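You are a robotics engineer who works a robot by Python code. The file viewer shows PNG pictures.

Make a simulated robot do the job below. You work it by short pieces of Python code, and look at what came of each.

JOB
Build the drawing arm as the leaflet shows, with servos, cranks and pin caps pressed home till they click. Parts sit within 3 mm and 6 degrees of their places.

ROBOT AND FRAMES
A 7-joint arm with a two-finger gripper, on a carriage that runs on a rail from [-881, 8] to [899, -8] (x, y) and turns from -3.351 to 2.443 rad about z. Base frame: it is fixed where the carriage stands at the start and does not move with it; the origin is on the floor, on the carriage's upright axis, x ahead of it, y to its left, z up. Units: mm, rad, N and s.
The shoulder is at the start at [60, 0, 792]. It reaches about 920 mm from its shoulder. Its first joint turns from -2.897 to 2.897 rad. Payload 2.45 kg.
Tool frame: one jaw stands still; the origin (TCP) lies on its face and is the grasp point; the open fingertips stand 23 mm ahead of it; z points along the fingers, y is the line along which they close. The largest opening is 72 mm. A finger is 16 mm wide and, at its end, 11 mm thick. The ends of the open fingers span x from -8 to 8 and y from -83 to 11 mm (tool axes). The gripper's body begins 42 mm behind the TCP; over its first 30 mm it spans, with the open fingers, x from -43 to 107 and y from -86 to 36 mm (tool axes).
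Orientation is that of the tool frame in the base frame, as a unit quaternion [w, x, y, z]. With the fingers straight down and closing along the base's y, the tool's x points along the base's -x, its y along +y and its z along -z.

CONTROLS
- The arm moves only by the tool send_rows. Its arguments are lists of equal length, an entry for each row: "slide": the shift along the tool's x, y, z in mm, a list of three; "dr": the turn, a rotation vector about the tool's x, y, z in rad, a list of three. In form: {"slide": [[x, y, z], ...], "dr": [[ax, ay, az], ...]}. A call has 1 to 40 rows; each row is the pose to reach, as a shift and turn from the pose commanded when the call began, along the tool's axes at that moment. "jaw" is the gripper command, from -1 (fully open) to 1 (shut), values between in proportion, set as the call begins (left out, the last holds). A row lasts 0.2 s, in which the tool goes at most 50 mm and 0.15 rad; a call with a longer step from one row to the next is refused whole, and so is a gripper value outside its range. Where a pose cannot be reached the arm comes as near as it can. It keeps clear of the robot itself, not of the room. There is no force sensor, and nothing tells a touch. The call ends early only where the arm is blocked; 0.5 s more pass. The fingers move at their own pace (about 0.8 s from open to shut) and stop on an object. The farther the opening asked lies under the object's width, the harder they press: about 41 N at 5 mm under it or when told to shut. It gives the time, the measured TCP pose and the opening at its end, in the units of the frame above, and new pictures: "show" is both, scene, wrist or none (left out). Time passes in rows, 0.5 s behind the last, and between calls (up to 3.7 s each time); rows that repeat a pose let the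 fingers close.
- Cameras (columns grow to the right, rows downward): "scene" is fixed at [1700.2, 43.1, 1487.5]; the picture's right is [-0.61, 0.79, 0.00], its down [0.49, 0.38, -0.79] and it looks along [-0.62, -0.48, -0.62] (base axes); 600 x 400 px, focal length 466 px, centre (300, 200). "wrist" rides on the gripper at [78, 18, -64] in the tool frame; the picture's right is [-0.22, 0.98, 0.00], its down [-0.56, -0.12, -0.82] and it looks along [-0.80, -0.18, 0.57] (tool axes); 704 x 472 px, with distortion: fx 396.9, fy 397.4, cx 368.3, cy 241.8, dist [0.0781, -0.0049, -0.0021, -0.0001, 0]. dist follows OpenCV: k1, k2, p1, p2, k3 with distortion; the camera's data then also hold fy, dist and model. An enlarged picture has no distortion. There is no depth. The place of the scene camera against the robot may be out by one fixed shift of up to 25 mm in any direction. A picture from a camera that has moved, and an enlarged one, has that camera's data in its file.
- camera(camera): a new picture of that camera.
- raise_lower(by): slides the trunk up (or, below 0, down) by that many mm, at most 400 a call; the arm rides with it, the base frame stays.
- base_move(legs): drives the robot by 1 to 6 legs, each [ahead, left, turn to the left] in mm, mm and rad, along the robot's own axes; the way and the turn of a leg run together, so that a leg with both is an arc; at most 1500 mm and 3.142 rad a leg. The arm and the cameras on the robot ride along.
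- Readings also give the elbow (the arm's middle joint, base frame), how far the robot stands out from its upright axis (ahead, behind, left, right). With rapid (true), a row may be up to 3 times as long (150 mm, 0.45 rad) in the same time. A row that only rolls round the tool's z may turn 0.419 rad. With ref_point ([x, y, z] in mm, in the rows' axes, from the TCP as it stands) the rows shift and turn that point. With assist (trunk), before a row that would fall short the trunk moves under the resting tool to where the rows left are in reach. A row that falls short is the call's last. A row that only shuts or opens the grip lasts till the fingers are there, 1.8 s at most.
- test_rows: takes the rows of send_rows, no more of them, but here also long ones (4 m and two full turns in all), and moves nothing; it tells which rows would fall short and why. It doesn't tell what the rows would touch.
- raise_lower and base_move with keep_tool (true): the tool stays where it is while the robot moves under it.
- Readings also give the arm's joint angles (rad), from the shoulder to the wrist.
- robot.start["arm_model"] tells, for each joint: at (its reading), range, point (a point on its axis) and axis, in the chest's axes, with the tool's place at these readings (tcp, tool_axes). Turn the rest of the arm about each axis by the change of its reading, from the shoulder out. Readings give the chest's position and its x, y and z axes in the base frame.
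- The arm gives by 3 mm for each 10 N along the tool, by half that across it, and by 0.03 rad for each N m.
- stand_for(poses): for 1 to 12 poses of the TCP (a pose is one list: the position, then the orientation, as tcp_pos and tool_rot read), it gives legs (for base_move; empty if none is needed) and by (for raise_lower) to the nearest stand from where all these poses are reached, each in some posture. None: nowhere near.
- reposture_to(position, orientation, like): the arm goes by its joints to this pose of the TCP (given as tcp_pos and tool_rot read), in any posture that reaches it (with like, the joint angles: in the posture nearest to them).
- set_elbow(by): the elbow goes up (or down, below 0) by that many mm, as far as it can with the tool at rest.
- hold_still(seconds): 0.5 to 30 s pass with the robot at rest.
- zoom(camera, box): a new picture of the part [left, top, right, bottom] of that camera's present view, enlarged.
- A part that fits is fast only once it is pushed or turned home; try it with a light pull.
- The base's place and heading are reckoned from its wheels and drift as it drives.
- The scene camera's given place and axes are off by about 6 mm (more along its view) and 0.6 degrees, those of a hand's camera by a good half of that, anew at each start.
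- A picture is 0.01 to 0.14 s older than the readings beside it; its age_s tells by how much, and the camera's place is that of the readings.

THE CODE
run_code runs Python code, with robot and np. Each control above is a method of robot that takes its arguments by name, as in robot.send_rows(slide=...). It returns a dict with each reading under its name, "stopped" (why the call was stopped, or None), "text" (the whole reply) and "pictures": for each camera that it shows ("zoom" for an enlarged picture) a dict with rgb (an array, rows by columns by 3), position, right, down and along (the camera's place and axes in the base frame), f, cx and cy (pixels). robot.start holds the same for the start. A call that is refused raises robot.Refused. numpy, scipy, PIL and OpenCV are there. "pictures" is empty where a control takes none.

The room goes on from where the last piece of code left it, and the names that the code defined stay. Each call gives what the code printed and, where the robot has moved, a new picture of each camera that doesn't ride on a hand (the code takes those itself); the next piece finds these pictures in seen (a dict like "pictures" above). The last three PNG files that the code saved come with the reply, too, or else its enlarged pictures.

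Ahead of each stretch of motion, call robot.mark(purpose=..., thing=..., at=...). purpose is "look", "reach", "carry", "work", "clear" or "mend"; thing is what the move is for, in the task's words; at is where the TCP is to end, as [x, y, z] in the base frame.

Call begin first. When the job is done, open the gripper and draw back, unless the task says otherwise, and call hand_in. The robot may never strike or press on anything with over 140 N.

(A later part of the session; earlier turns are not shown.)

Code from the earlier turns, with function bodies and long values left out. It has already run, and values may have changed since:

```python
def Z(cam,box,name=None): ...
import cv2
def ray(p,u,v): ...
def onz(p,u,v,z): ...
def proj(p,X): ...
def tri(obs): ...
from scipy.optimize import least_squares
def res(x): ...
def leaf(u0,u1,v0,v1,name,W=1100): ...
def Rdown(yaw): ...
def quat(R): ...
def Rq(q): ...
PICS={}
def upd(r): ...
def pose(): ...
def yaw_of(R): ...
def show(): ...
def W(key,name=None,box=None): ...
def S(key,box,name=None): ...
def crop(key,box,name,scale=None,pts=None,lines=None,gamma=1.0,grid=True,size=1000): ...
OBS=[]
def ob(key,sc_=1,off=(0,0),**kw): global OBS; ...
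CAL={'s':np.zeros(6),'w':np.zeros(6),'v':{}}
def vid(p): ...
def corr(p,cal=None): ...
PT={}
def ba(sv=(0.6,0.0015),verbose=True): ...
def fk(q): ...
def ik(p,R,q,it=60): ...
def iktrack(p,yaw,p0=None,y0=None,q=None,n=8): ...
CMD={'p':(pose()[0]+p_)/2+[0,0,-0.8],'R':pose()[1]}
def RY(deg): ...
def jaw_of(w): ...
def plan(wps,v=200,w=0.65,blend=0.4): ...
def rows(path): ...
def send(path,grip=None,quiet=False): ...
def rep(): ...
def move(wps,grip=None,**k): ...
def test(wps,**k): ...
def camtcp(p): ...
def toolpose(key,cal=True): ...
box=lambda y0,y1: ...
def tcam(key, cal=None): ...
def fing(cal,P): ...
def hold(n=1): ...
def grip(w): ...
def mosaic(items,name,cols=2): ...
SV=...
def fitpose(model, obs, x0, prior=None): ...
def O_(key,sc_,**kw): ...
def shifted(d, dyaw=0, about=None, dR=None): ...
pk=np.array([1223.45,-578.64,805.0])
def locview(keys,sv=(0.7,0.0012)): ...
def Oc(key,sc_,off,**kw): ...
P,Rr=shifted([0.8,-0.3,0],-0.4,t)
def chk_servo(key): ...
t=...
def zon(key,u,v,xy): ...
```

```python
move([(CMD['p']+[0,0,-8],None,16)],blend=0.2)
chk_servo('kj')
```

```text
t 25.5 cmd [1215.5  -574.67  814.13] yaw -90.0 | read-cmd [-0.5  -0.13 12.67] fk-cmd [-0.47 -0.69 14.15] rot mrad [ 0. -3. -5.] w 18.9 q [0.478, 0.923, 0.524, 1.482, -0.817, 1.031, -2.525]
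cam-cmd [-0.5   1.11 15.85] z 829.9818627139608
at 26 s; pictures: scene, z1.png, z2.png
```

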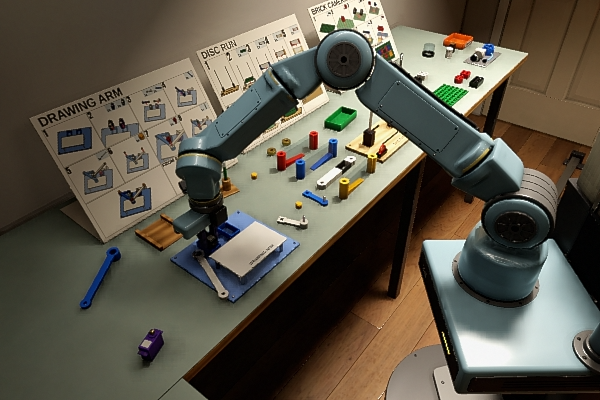

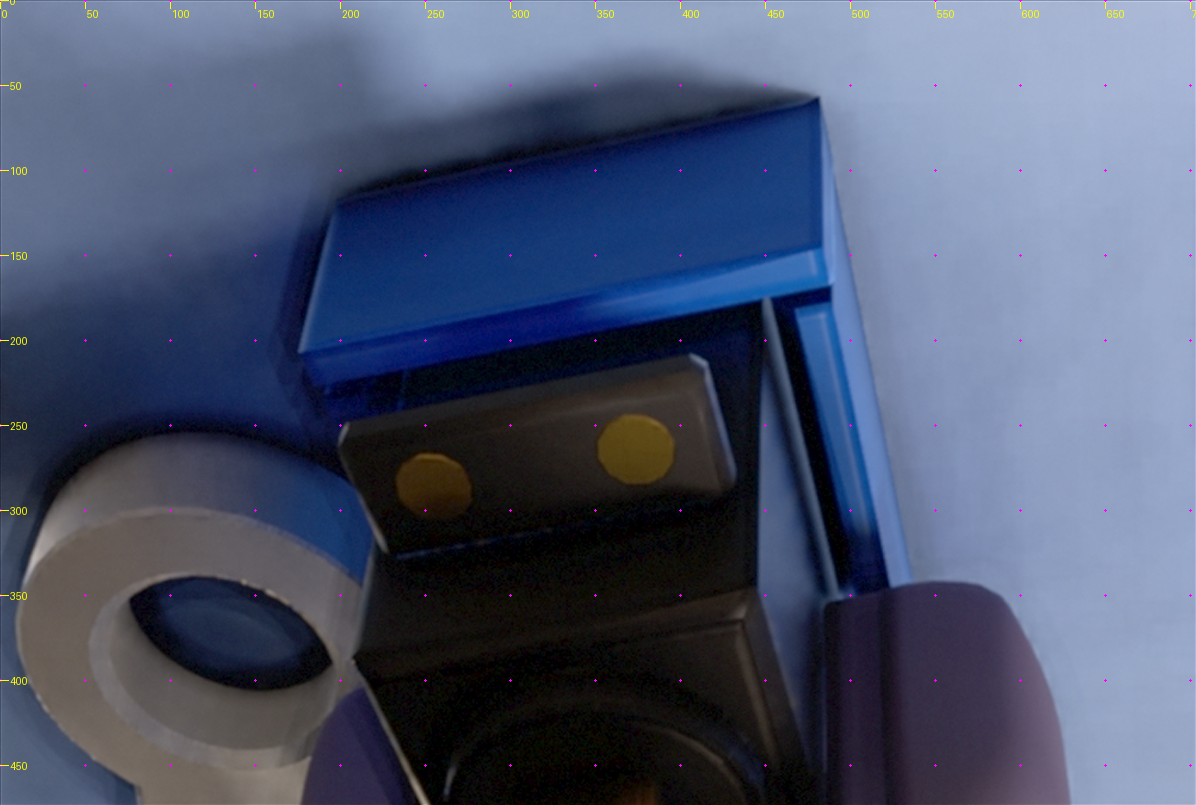

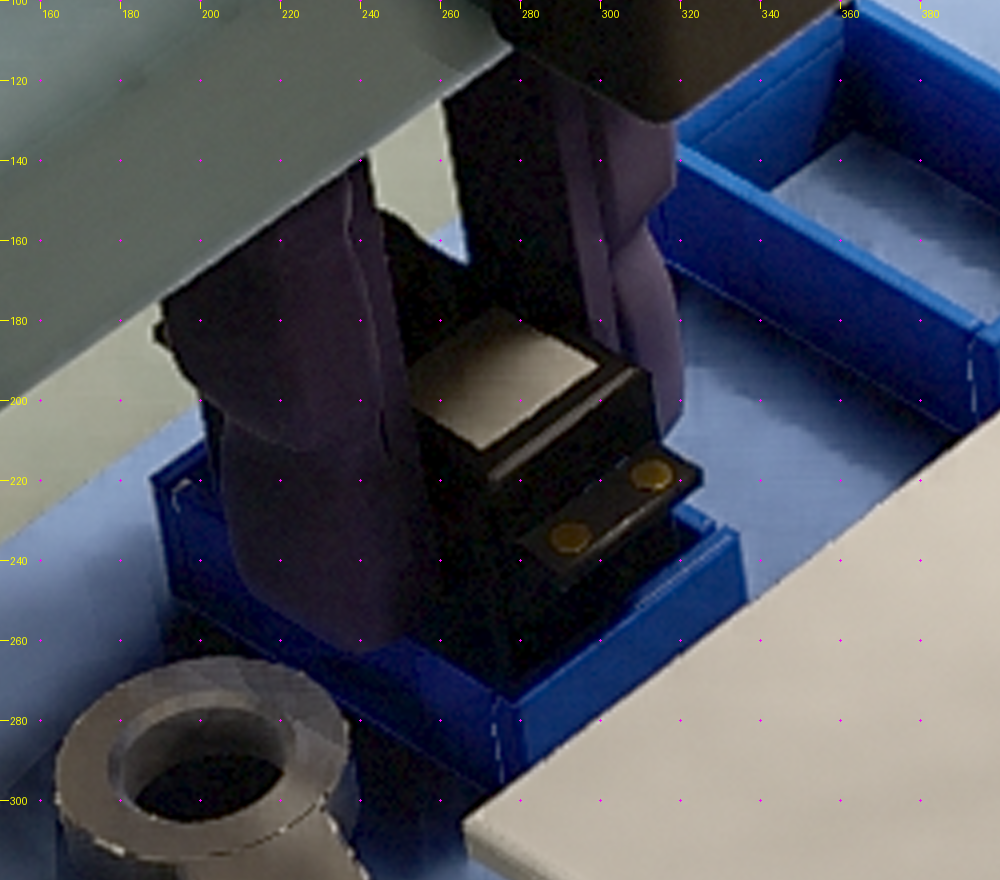

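```python
P=CMD['p'].copy();P[2]=831.5
move([(P,None,30)],blend=0.2)
chk_servo('kk')
```

```text
t 26.8 cmd [1215.5  -574.67  831.5 ] yaw -90.0 | read-cmd [-1.3  -0.83  2.8 ] fk-cmd [-1.68  0.24  2.96] rot mrad [ 1. -1. -6.] w 18.9 q [0.48, 0.911, 0.525, 1.485, -0.813, 1.042, -2.532]
cam-cmd [-0.03  0.88  2.53] z 834.0338473391457
at 27 s; pictures: scene, z1.png, z2.png
```

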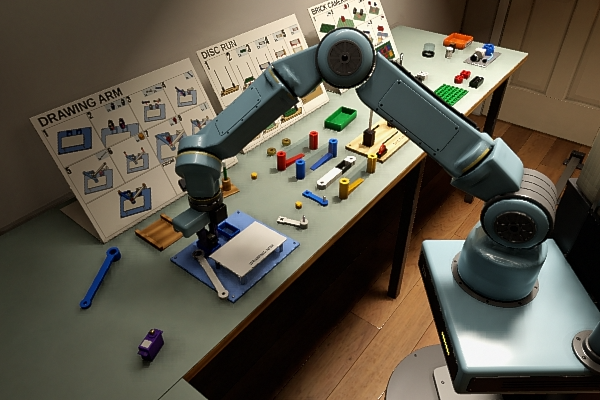

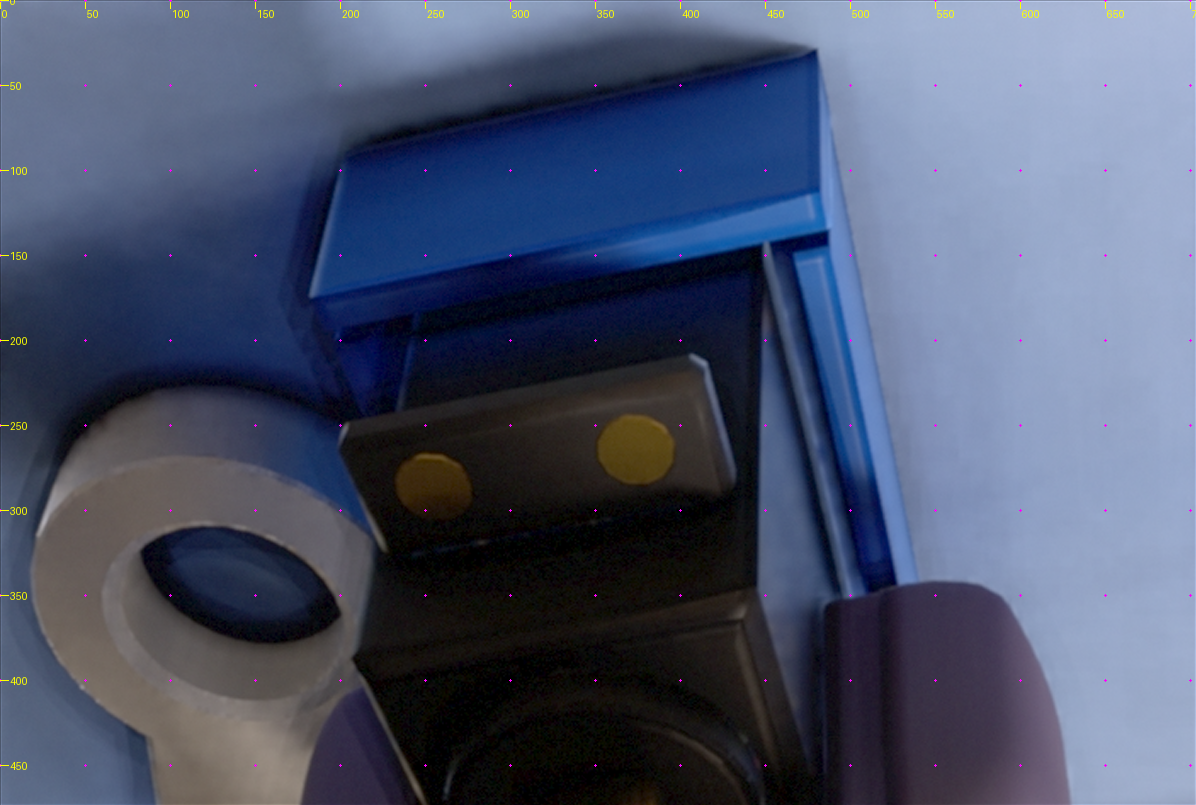

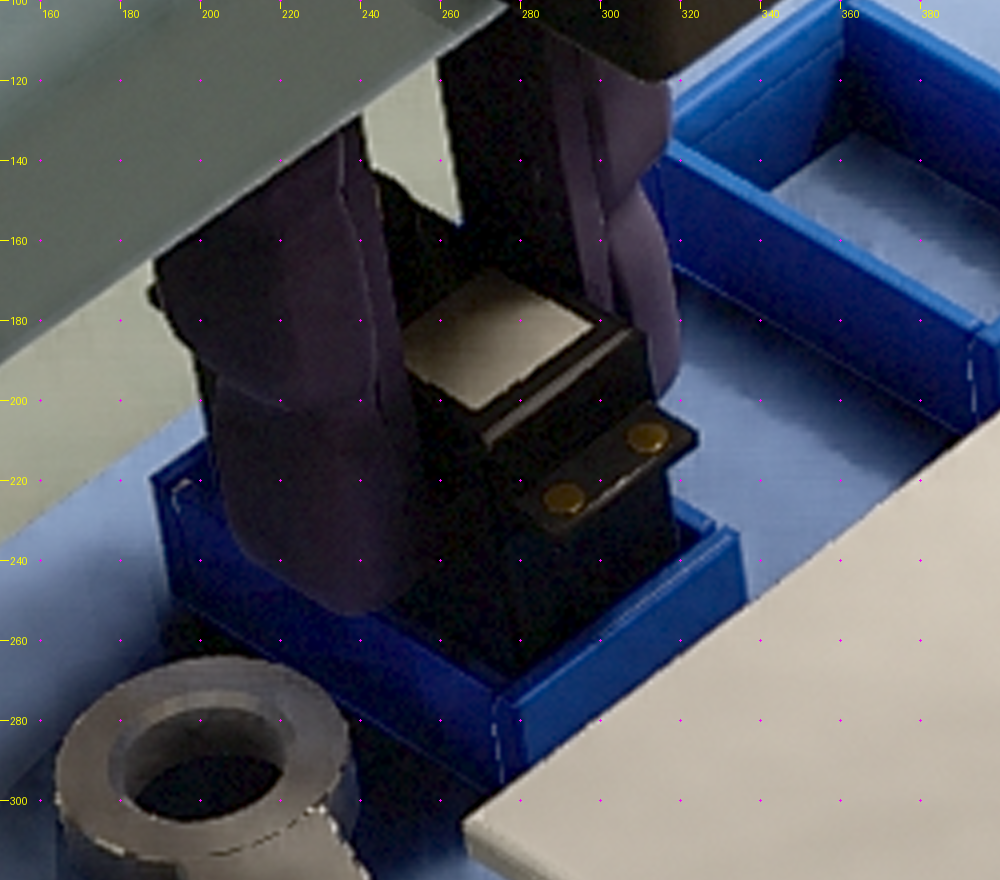

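```python
print('floor',zon('s_pl1',496/2,433/2,[1213.0,-598.9]),zon('s_pl1',728/2,265/2,[1153.0,-598.1]),zon('khb',580/1.7,460/1.7,[1153.3,-557.4]),zon('o2a',480/1.7,493/1.7,[1153.0,-598.1]),zon('o2a',855/1.7,601/1.7,[1213.0,-598.9]))
print('tip',zon('s_kj',150+380/4,100+652/4,[1241,-568.5]))
ob('kk',1.7,L3=(309,298),L4=(819,191));locview(['kk'])
t,R=fitpose(SV,O_('kk',1.7,e1=(636,449),e2=(434,486))+Oc('s_kk',4,(150,100),e3=(564,498),e4=(647,437),l4=(594,326),l3=(475,411)),[1223,-581,790,-np.pi/2,0,0],prior=50)
print(toolpose('kk')[0]-CMD['p'])
```

```text
floor (np.float64(787.33), np.float64(0.02)) (np.float64(787.47), np.float64(0.23)) (np.float64(787.78), np.float64(0.15)) (np.float64(787.37), np.float64(0.04)) (np.float64(788.28), np.float64(2.39))
tip (np.float64(802.78), np.float64(0.33))
view corr [-1.1  -0.88 -0.5  -0.34  0.38  0.06] res [-0.04 -0.08  0.12 -0.01]
pos [1223.63 -577.92  793.8 ] yaw -90.56 tilt deg [0.01 0.  ] res [ 0.03 -0.02 -0.02  0.03  0.02  0.03 -0.06  0.05 -0.03 -0.09  0.05  0.01  0.01  0.  ]
[-1.16 -0.01  2.  ]
at 27 s; pictures: none, as the robot has not moved
```

```python
def fingerlines(key,wkey,w):
    t,R=toolpose(wkey);out=[]
    for y0,y1 in((0.3,3.3),(-w-0.3,-w-3.3)):
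        for L in ([[8,y0,-5],[8,y0,23],[-8,y0,23],[-8,y0,-5]],[[8,y0,23],[8,y1,23],[-8,y1,23],[-8,y0,23]],[[-8,y1,23],[-8,y1,-5]]):
            out.append(proj(corr(key),t+np.array(L)@R.T))
    return out
crop('s_kk',[180,130,340,290],'z1.png',scale=6,gamma=.45,lines=fingerlines('s_kk','kk',18.9),grid=False)
crop('s_kk',[180,130,340,290],'z2.png',scale=6,gamma=.45,grid=False)
crop('s_kh',[160,90,320,250],'z3.png',scale=6,gamma=.45,lines=fingerlines('s_kh','kha',18.9),grid=False)
```

```text
at 27 s; pictures: z1.png, z2.png, z3.png
```

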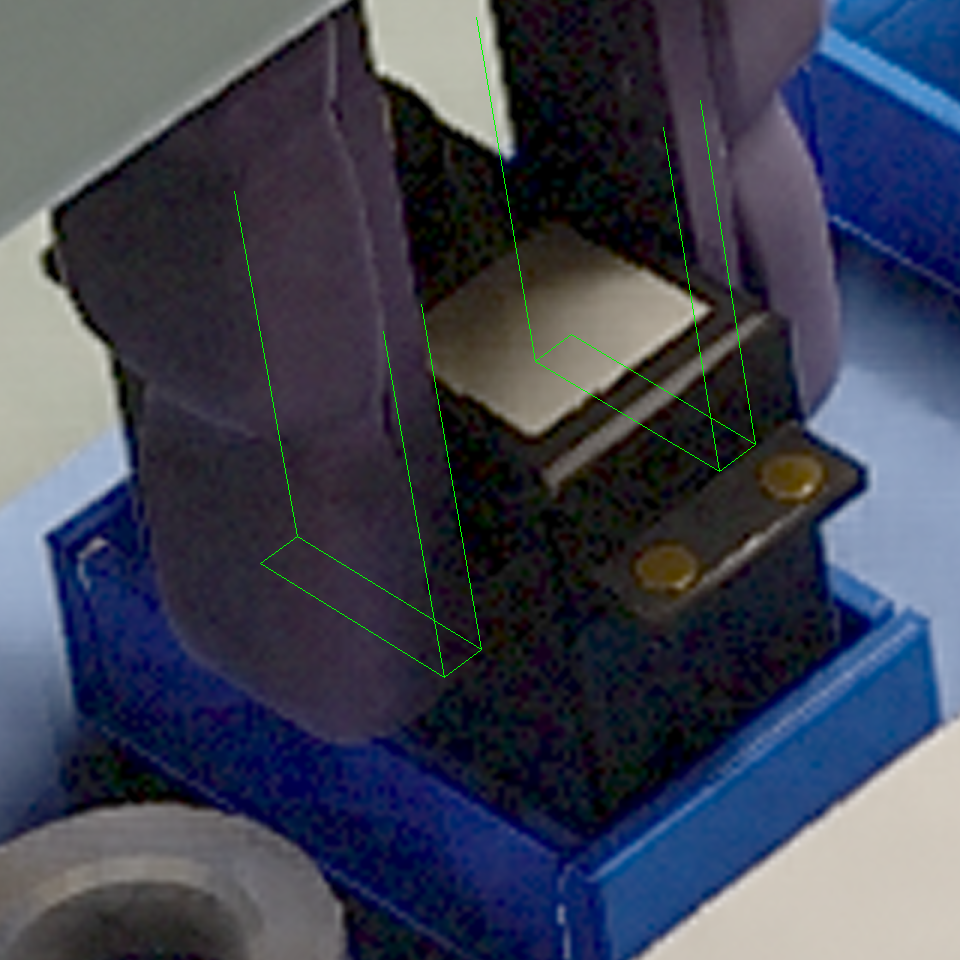

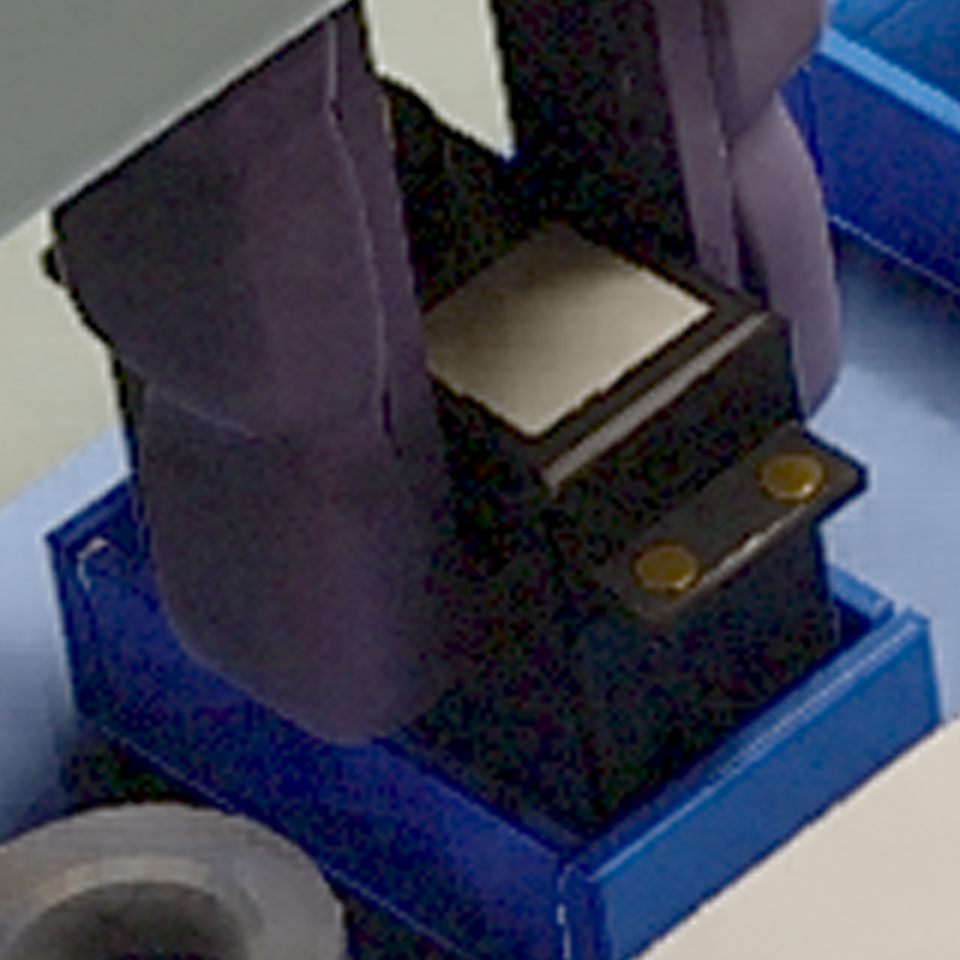

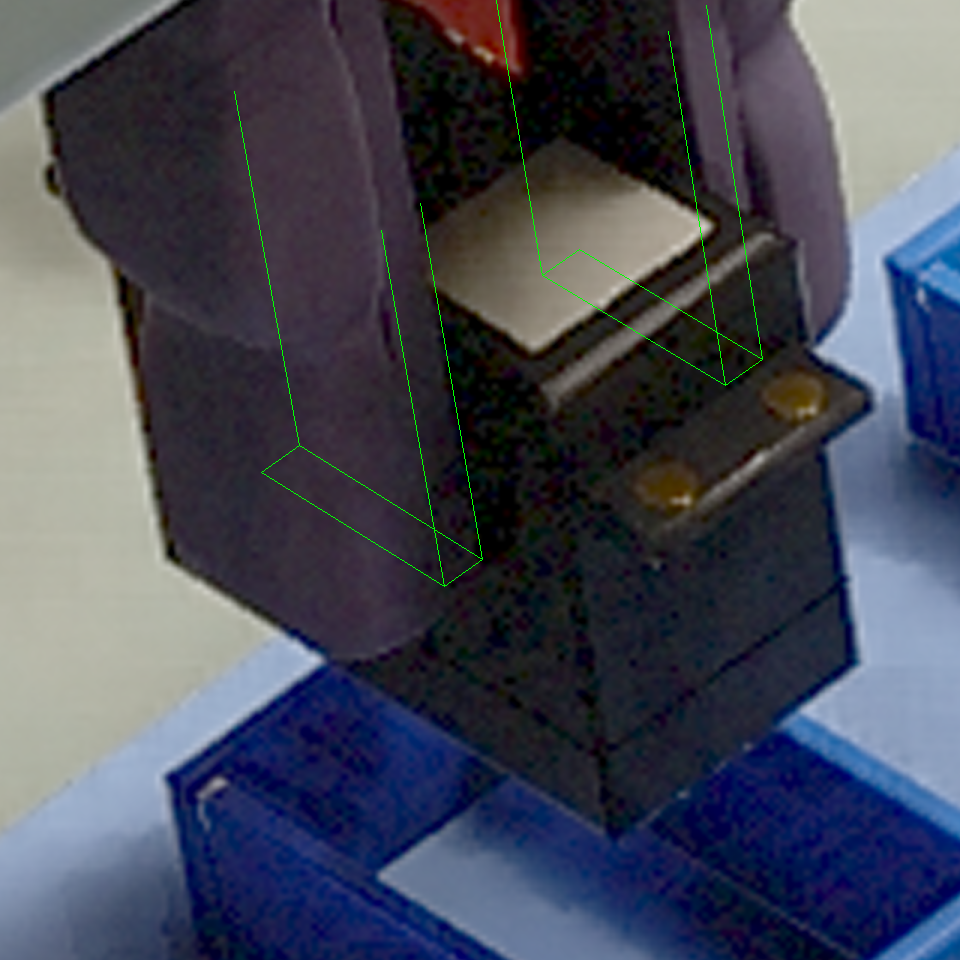

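```python
robot.mark(purpose='mend',thing='black servo',at=[1215.2,-574.6,827])
P=np.array([1215.2,-574.6,0]);Rr=RY(269.75)
move([(P+[0,0,845],Rr,40)],blend=0.2)
robot.mark(purpose='work',thing='black servo',at=[1215.2,-574.6,827])
move([(P+[0,0,830],Rr,30),(P+[0,0,812],Rr,20)],blend=0.2)
chk_servo('kl')
```

```text
t 27.6 cmd [1215.2 -574.6  845. ] yaw -90.2 | read-cmd [-0.6 -0.1  0.9] fk-cmd [-1.13  0.4   1.23] rot mrad [0. 0. 0.] w 18.9 q [0.483, 0.894, 0.532, 1.48, -0.81, 1.068, -2.55]
t 29.3 cmd [1215.2 -574.6  812. ] yaw -90.2 | read-cmd [-0.9 -0.7 15.1] fk-cmd [-0.63 -0.55 14.87] rot mrad [-0. -6.  0.] w 18.9 q [0.478, 0.925, 0.522, 1.482, -0.813, 1.03, -2.529]
cam-cmd [ 0.05 -0.17 16.66] z 828.6617421793608
at 29 s; pictures: scene, z1.png, z2.png
```

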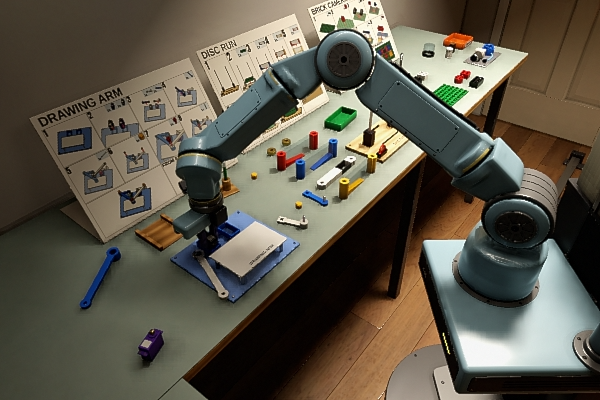

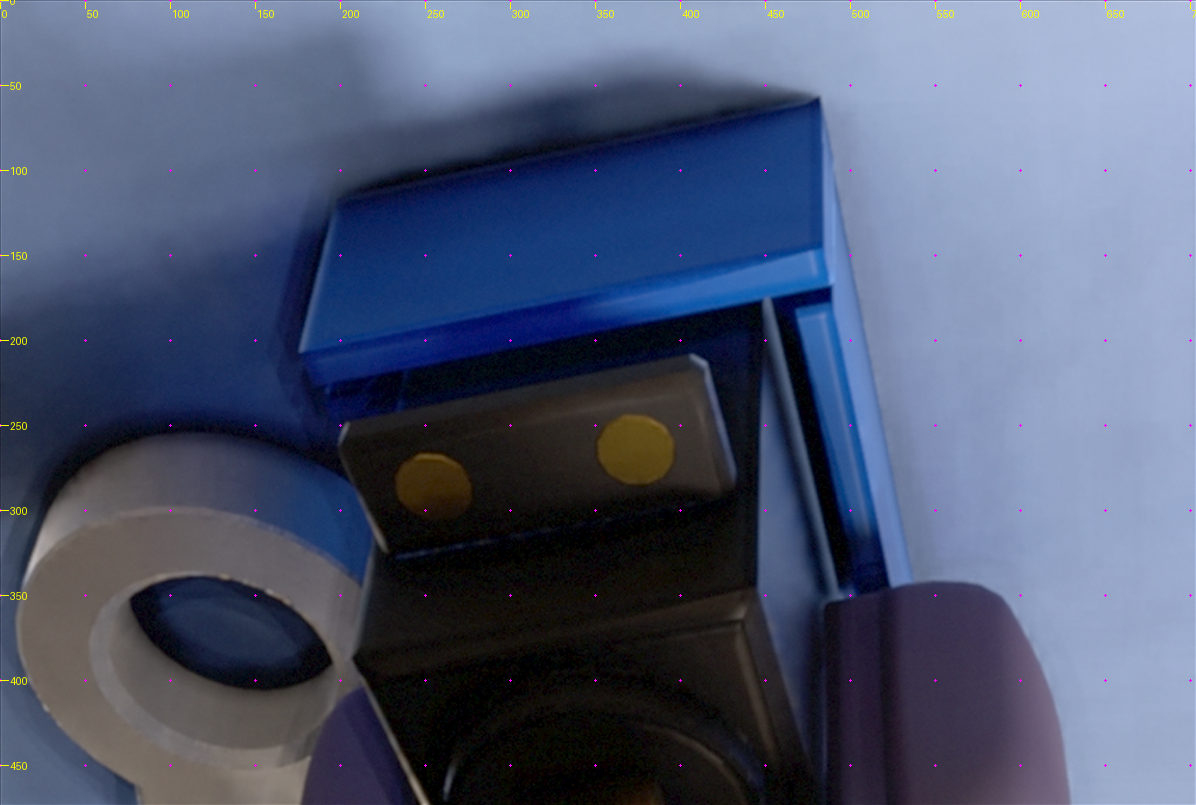

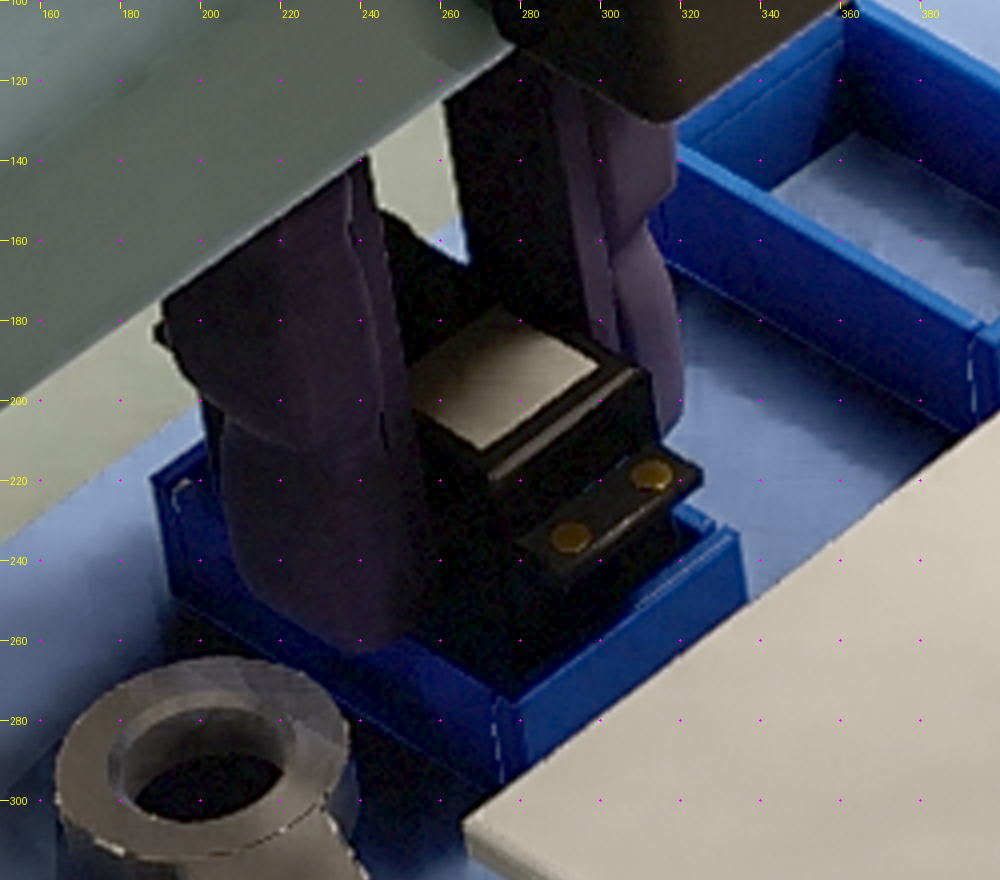

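```python
P=CMD['p'].copy();P[2]=828.8
move([(P+[0,0,-3],None,30),(P,None,8)],blend=0.2)
chk_servo('km')
def imshift(a,b,box):
    x0,y0,x1,y1=box;A=cv2.cvtColor(PICS[a]['rgb'],cv2.COLOR_RGB2GRAY).astype(np.float32);B=cv2.cvtColor(PICS[b]['rgb'],cv2.COLOR_RGB2GRAY).astype(np.float32)
    m=cv2.matchTemplate(B,A[y0:y1,x0:x1],cv2.TM_CCOEFF_NORMED);_,sc_,_,(u,v)=cv2.minMaxLoc(m)
    def sub(l,c,r): return 0.5*(l-r)/(l-2*c+r)
    du=sub(m[v,u-1],m[v,u],m[v,u+1]) if 0<u<m.shape[1]-1 else 0;dv=sub(m[v-1,u],m[v,u],m[v+1,u]) if 0<v<m.shape[0]-1 else 0
    return np.array([u+du-x0,v+dv-y0]),round(sc_,3)
print(imshift('s_kl','s_km',(262,180,325,240)),imshift('s_kl','s_kk',(262,180,325,240)),imshift('s_kl','s_ki',(262,180,325,240)))
```

```text
t 30.6 cmd [1215.2 -574.6  828.8] yaw -90.2 | read-cmd [-0.8 -0.8 -1.7] fk-cmd [-1.86  0.32  0.34] rot mrad [ 1. -4.  0.] w 18.9 q [0.48, 0.918, 0.522, 1.489, -0.812, 1.028, -2.527]
cam-cmd [ 0.07 -0.2  -0.17] z 828.6319220380099
(array([-0.14, -0.05], dtype=float32), 0.991) (array([-1.24, -9.78], dtype=float32), 0.912) (array([-0.01,  0.  ], dtype=float32), 0.997)
at 31 s; pictures: scene, z1.png, z2.png
```

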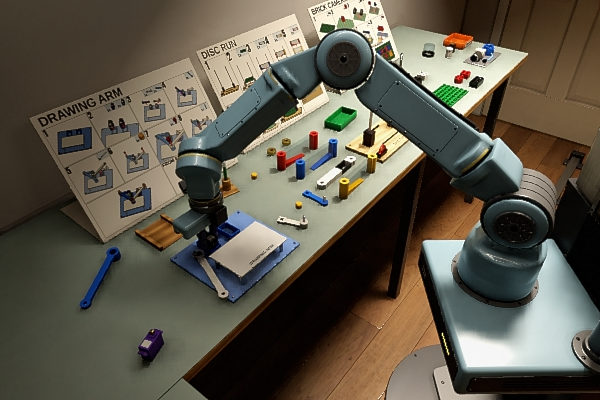

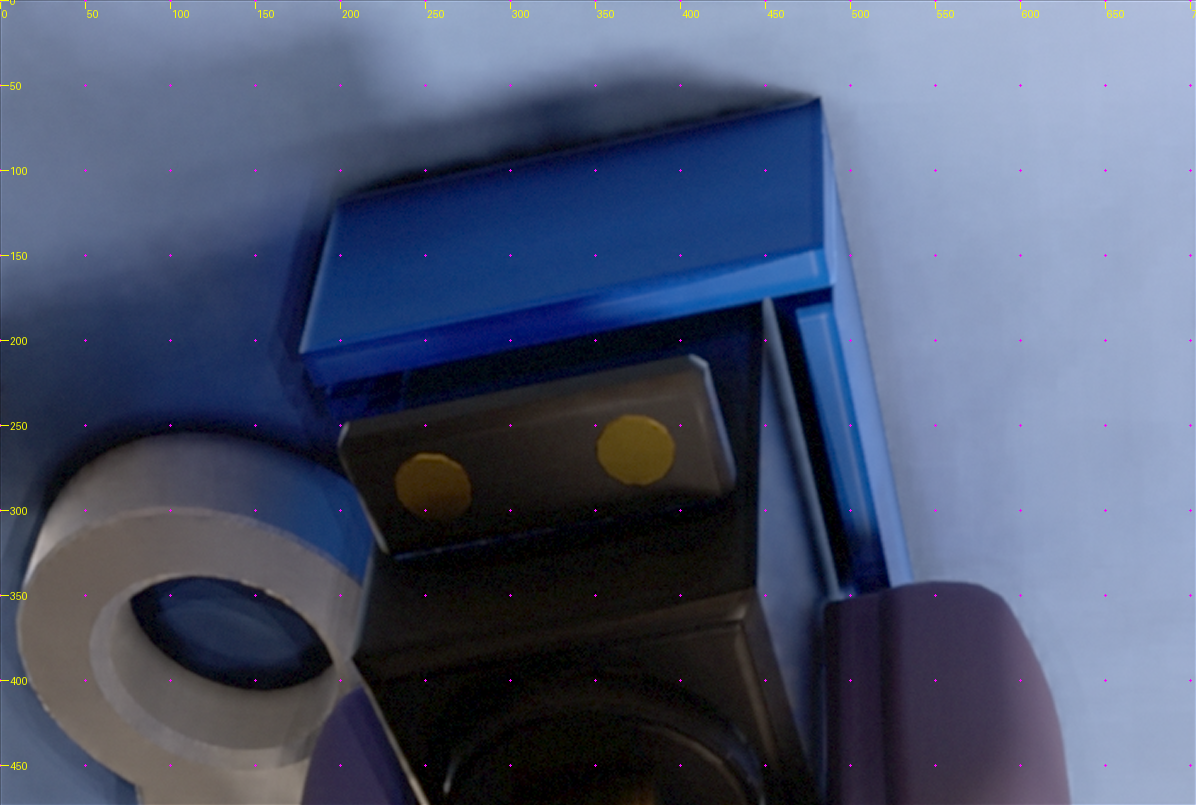

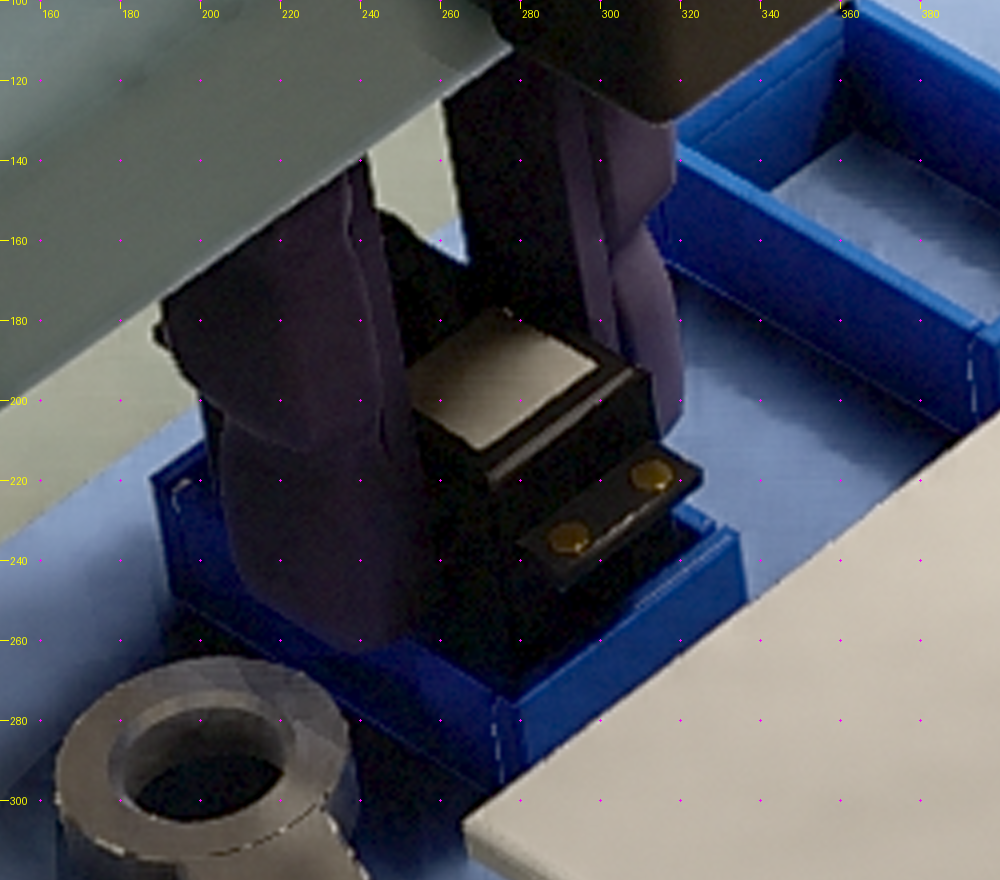

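```python
move([(CMD['p']+[0,0,1.2],None,6)],blend=0.0)
chk_servo('kn')
print(imshift('s_kl','s_kn',(262,180,325,240)))
```

```text
t 30.9 cmd [1215.2 -574.6  830. ] yaw -90.2 | read-cmd [-0.8 -0.8 -2.9] fk-cmd [-1.86  0.32 -0.86] rot mrad [ 3. -3.  0.] w 18.9 q [0.48, 0.918, 0.522, 1.489, -0.812, 1.028, -2.527]
cam-cmd [ 0.16 -0.29 -1.36] z 828.6424867510161
(array([-0.15, -0.04], dtype=float32), 0.989)
at 31 s; pictures: scene, z1.png, z2.png
```

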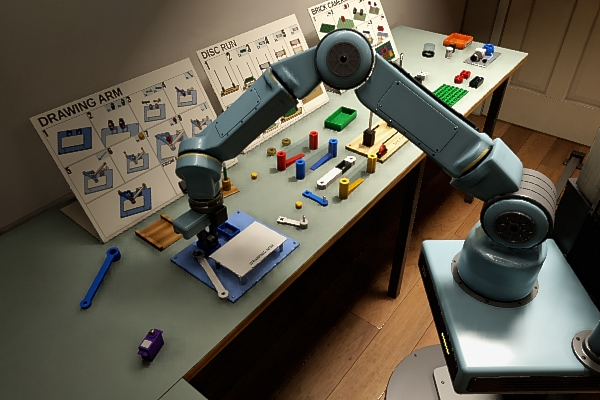

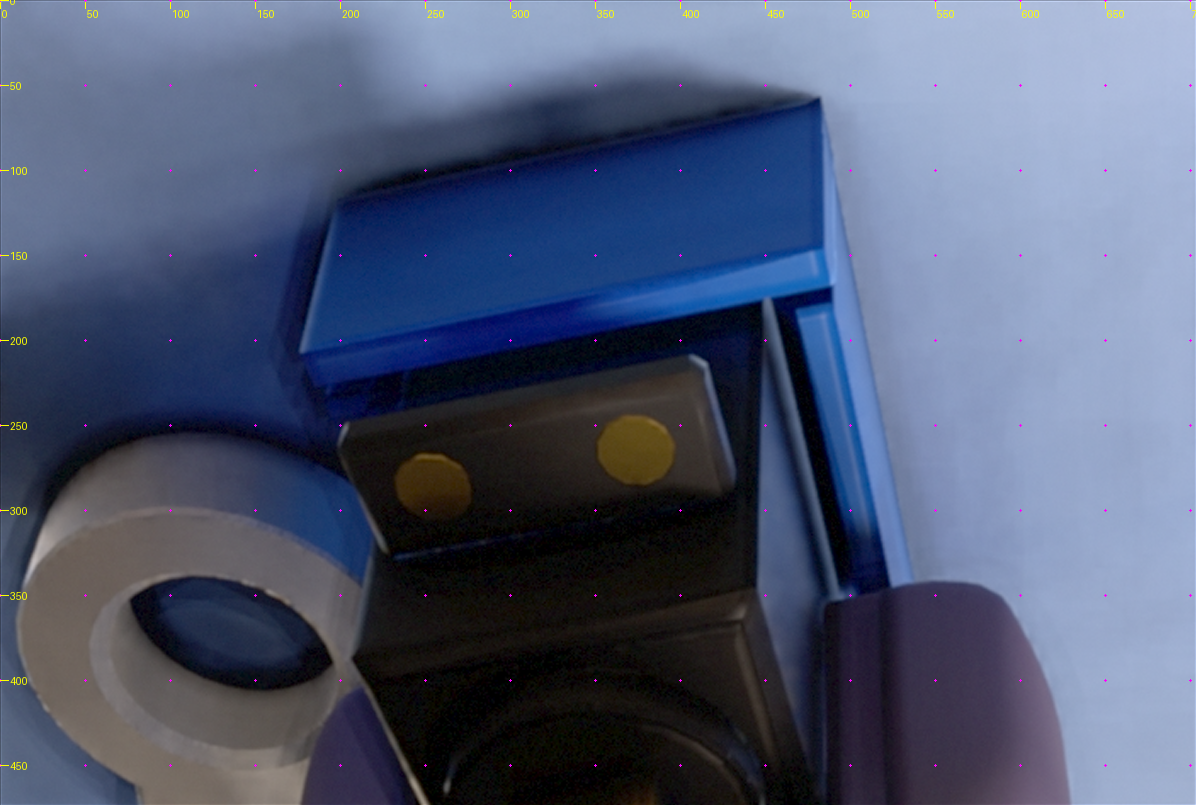

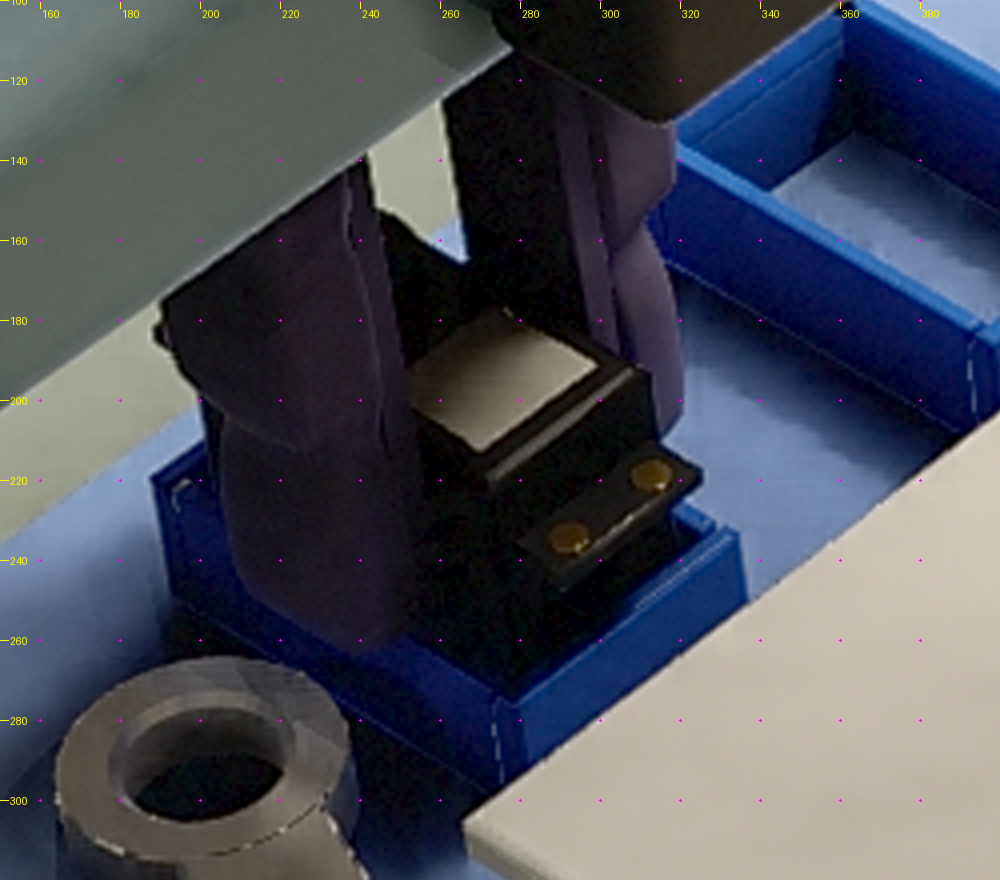

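```python
ex=(PT['p1']+PT['p2']-PT['p3']-PT['p4']);ex[2]=0;ex/=np.linalg.norm(ex);yp=np.degrees(np.arctan2(ex[1],ex[0]))
cp=np.mean([PT['p%d'%i] for i in(1,2,3,4)],0)+ex*9.52;print(cp,yp,(PT['pb2']+PT['pb4'])/2);cp[2]=0
Rp=RY(yp)
robot.mark(purpose='clear',thing='black servo',at=[1213,-574.6,875])
grip(36)
pre=cp+Rp[:,1]*14.5+[0,0,860]
wps=[(CMD['p']+[-2,0,6],None,40),(CMD['p']+[-2,0,50],None,130),(CMD['p']+[50,15,72],RY(258)),(pre+[-25,-5,30],Rp),(pre,Rp,120)]
test(wps)
robot.mark(purpose='reach',thing='purple servo',at=list(cp+Rp[:,1]*10.5+[0,0,823]))
move(wps)
W('pa',None,[230,0,470,161]);crop('pa',[0,0,704,474],'z1.png',scale=1.7,gamma=.7);print(toolpose('pa')[0]-CMD['p'])
S('s_k1',[165,205,265,272]);crop('s_k1',[150,100,400,320],'z2.png',scale=4,gamma=.6);print(imshift('s_kl','s_k1',(275,205,325,240)))
```

```text
[1462.49 -471.25  815.18] -161.02179026742786 [1462.54 -471.06  780.38]
t 31.7 cmd [1215.2 -574.6  830. ] yaw -90.2 | read-cmd [-0.1  0.2  0.1] fk-cmd [-1.01 -0.06  1.59] rot mrad [ 1. -1. -3.] w 35.8 q [0.48, 0.915, 0.524, 1.487, -0.812, 1.031, -2.527]
every row is in reach
t 35.4 cmd [1457.77 -457.53  860.  ] yaw -161.0 | read-cmd [ 0.23 -2.37  2.3 ] fk-cmd [-0.26 -1.86  2.95] rot mrad [ 4.  1. -2.] w 35.8 q [-0.124, 0.998, 0.267, 1.08, -0.607, 1.29, -1.206]
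[ 0.13 -2.05  1.31]
(array([-0.03, -0.04], dtype=float32), 0.925)
at 35 s; pictures: scene, z1.png, z2.png
```

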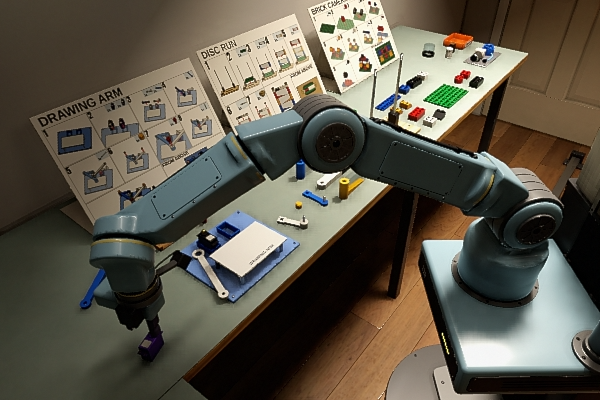

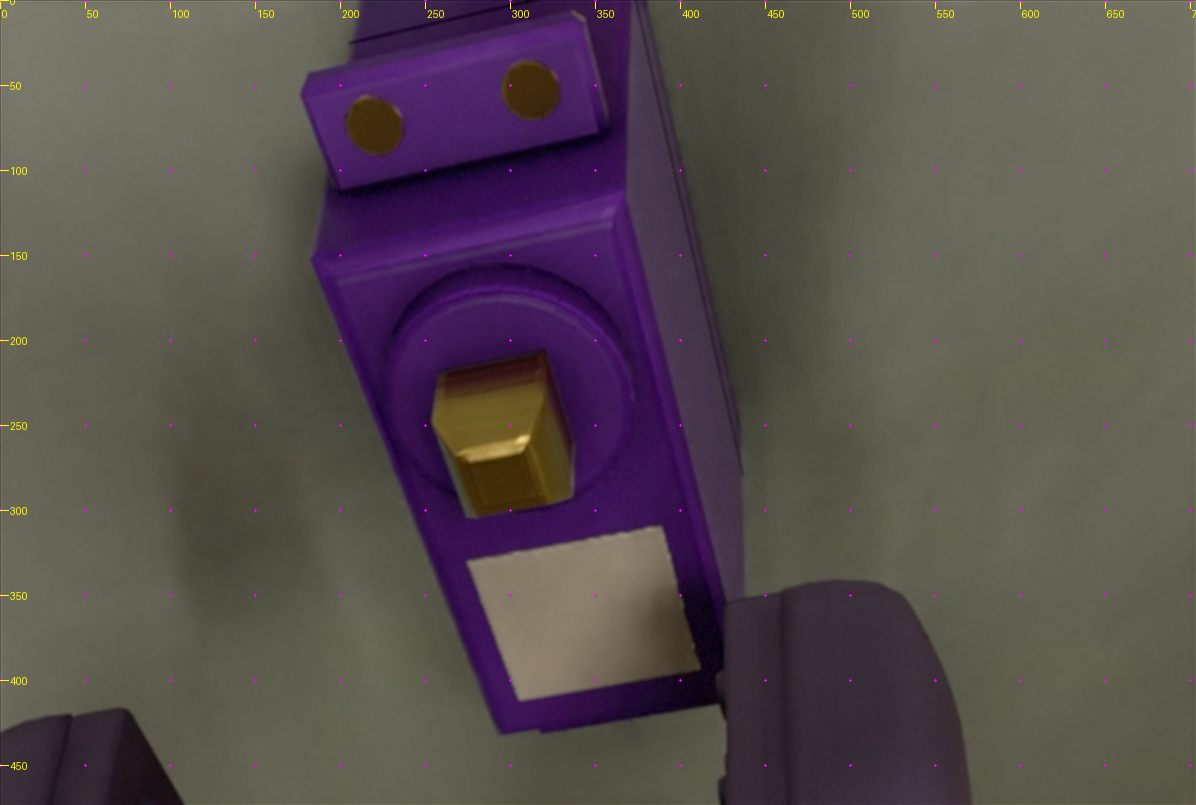

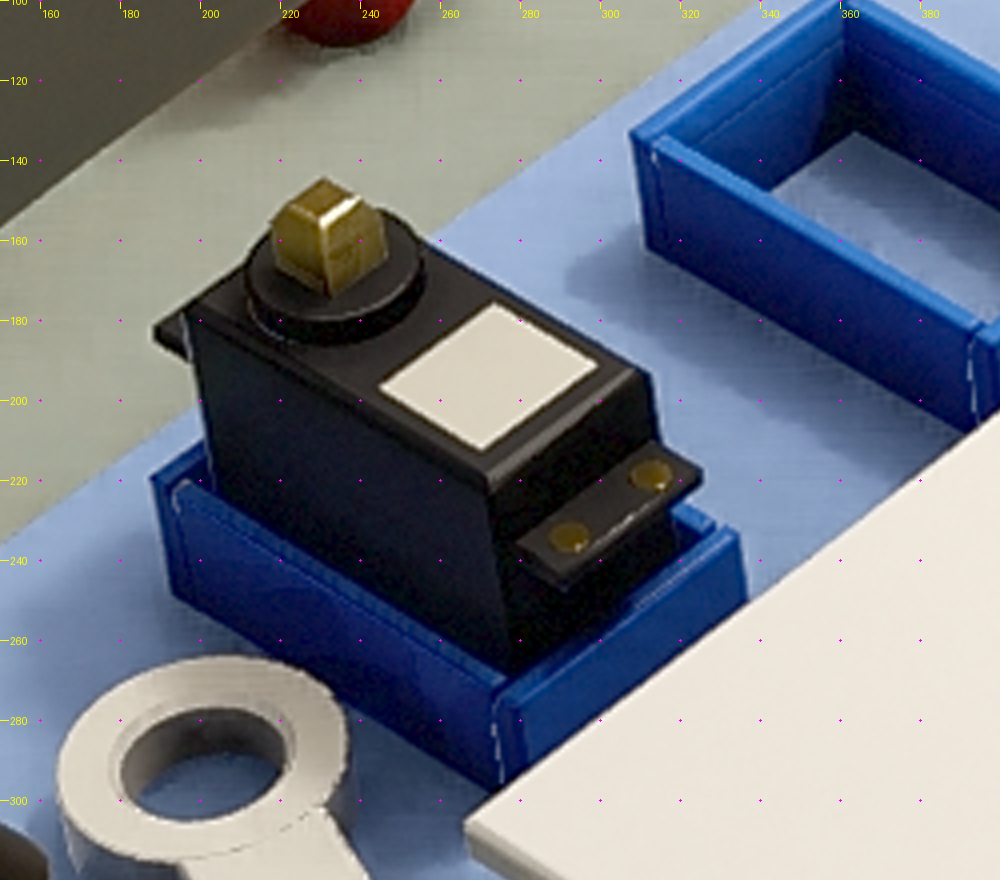

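```python
ob('pa',1.7,p1=(662,526),p2=(467,561),p3=(520,701),p4=(700,669),pe1=(530,90),pe2=(374,125))
ob('s_k1',4,(150,100),K1=(494,302),K2=(379,386),K3=(481,450),K4=(600,366),Ke3=(570,537),Ke4=(651,475))
s=ba(verbose=False);print(CAL['w']*[1,1,1,1e3,1e3,1e3],CAL['s']*[1,1,1,1e3,1e3,1e3],CAL['v'][vid(PICS['pa'])]*[1,1,1,1e3,1e3,1e3])
ex=(PT['p1']+PT['p2']-PT['p3']-PT['p4']);ex[2]=0;ex/=np.linalg.norm(ex);yp=np.degrees(np.arctan2(ex[1],ex[0]))
cp=np.mean([PT['p%d'%i] for i in(1,2,3,4)],0)+ex*9.52;print(cp,yp);t,R=toolpose('pa');print((cp-t)@R,t-CMD['p'],yaw_of(R))
print('pockets',np.mean([PT['L%d'%i] for i in (1,2,3,4)],0),np.mean([PT['R%d'%i] for i in (1,2,3,4)],0))
```

```text
[-3.2   2.58 -6.09 -6.06  3.99 -5.14] [-12.73 -10.43  16.2    0.75  -2.38   3.6 ] [ 0.05  0.27  1.01  0.3  -0.71 -0.24]
[1462.77 -470.67  815.6 ] -161.08160143099656
[ -0.71 -12.53  46.72] [ 0.23 -1.78  2.39] -161.2516119624607
pockets [1223.82 -578.23  803.  ] [1163.84 -577.47  803.15]
at 35 s; pictures: none, as the robot has not moved
```

```python
g=CMD['p']+R@np.array([-0.7,-1.6,37.7]);Rp=RY(yp)
move([(g+Rp[:,1]*2.5+[0,0,20],Rp,70),(g+Rp[:,1]*2+[0,0,2],Rp,60),(g,Rp,20)],blend=0.3)
grip(0)
W('pg',None,[210,0,450,161]);crop('pg',[0,0,704,474],'z1.png',scale=1.2,gamma=.7);print(toolpose('pg')[0]-CMD['p'])
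```

```text
t 36.6 cmd [1459.01 -458.59  822.29] yaw -161.1 | read-cmd [-1.21 -0.31  0.81] fk-cmd [-0.33 -0.3   2.2 ] rot mrad [ 4.  1. -1.] w 35.8 q [-0.126, 1.049, 0.264, 1.096, -0.595, 1.21, -1.168]
t 37.4 cmd [1459.01 -458.59  822.29] yaw -161.1 | read-cmd [ 0.69 -0.61  0.61] fk-cmd [ 0.21 -0.92  3.07] rot mrad [ 4.  1. -1.] w 18.6 q [-0.126, 1.049, 0.264, 1.093, -0.595, 1.211, -1.169]
[-0.48  0.42  2.79]
at 37 s; pictures: scene, z1.png
```

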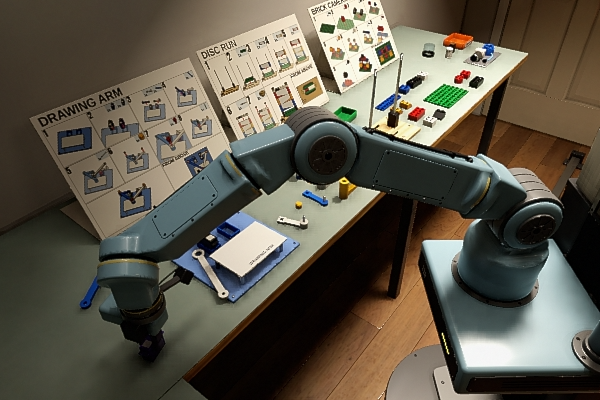

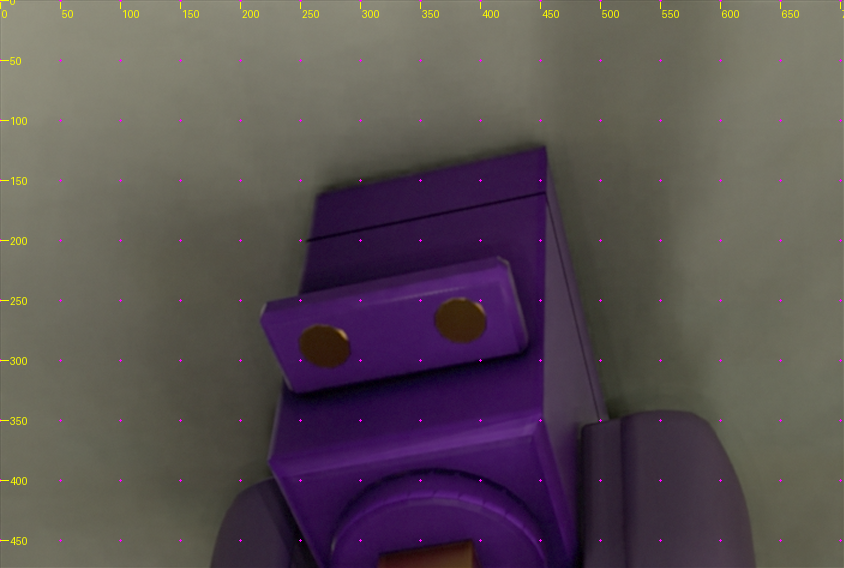

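```python
cR=np.array([1164.0,-576.9,0]);RP=RY(269.65)
hov=cR+RP[:,1]*9.0+[0.5,0.3,850.5]
wps=[(CMD['p']+[0,0,45],None,130),(CMD['p']+[-50,-15,82],RY(210)),(hov+[18,6,54],RY(266)),(hov+[0,0,28],RP,110),(hov,RP,60)]
test(wps)
robot.mark(purpose='carry',thing='purple servo',at=list(hov+[0,0,-18]))
move(wps,w=0.7)
def chk2(key,sbox=(250,30,500,250)):
    W(key,None,[210,0,450,161]);print('cam-cmd',toolpose(key)[0]-CMD['p'],'z',toolpose(key)[0][2])
    crop(key,[0,0,704,474],'z1.png',scale=1.7,gamma=.6)
    S('s_'+key,[165,205,265,272]);crop('s_'+key,sbox,'z2.png',scale=4,gamma=.6)
chk2('ph');W('ph0','w.png')
```

```text
every row is in reach
t 41.1 cmd [1155.5  -576.55  850.5 ] yaw -90.4 | read-cmd [-1.2   1.55  1.  ] fk-cmd [-1.92  1.34  0.06] rot mrad [ 8. -0. -5.] w 18.6 q [0.6, 0.84, 0.536, 1.587, -0.789, 1.014, -2.601]
cam-cmd [-0.5   1.68  1.05] z 851.5516143161713
at 41 s; pictures: scene, z1.png, z2.png, w.png
```

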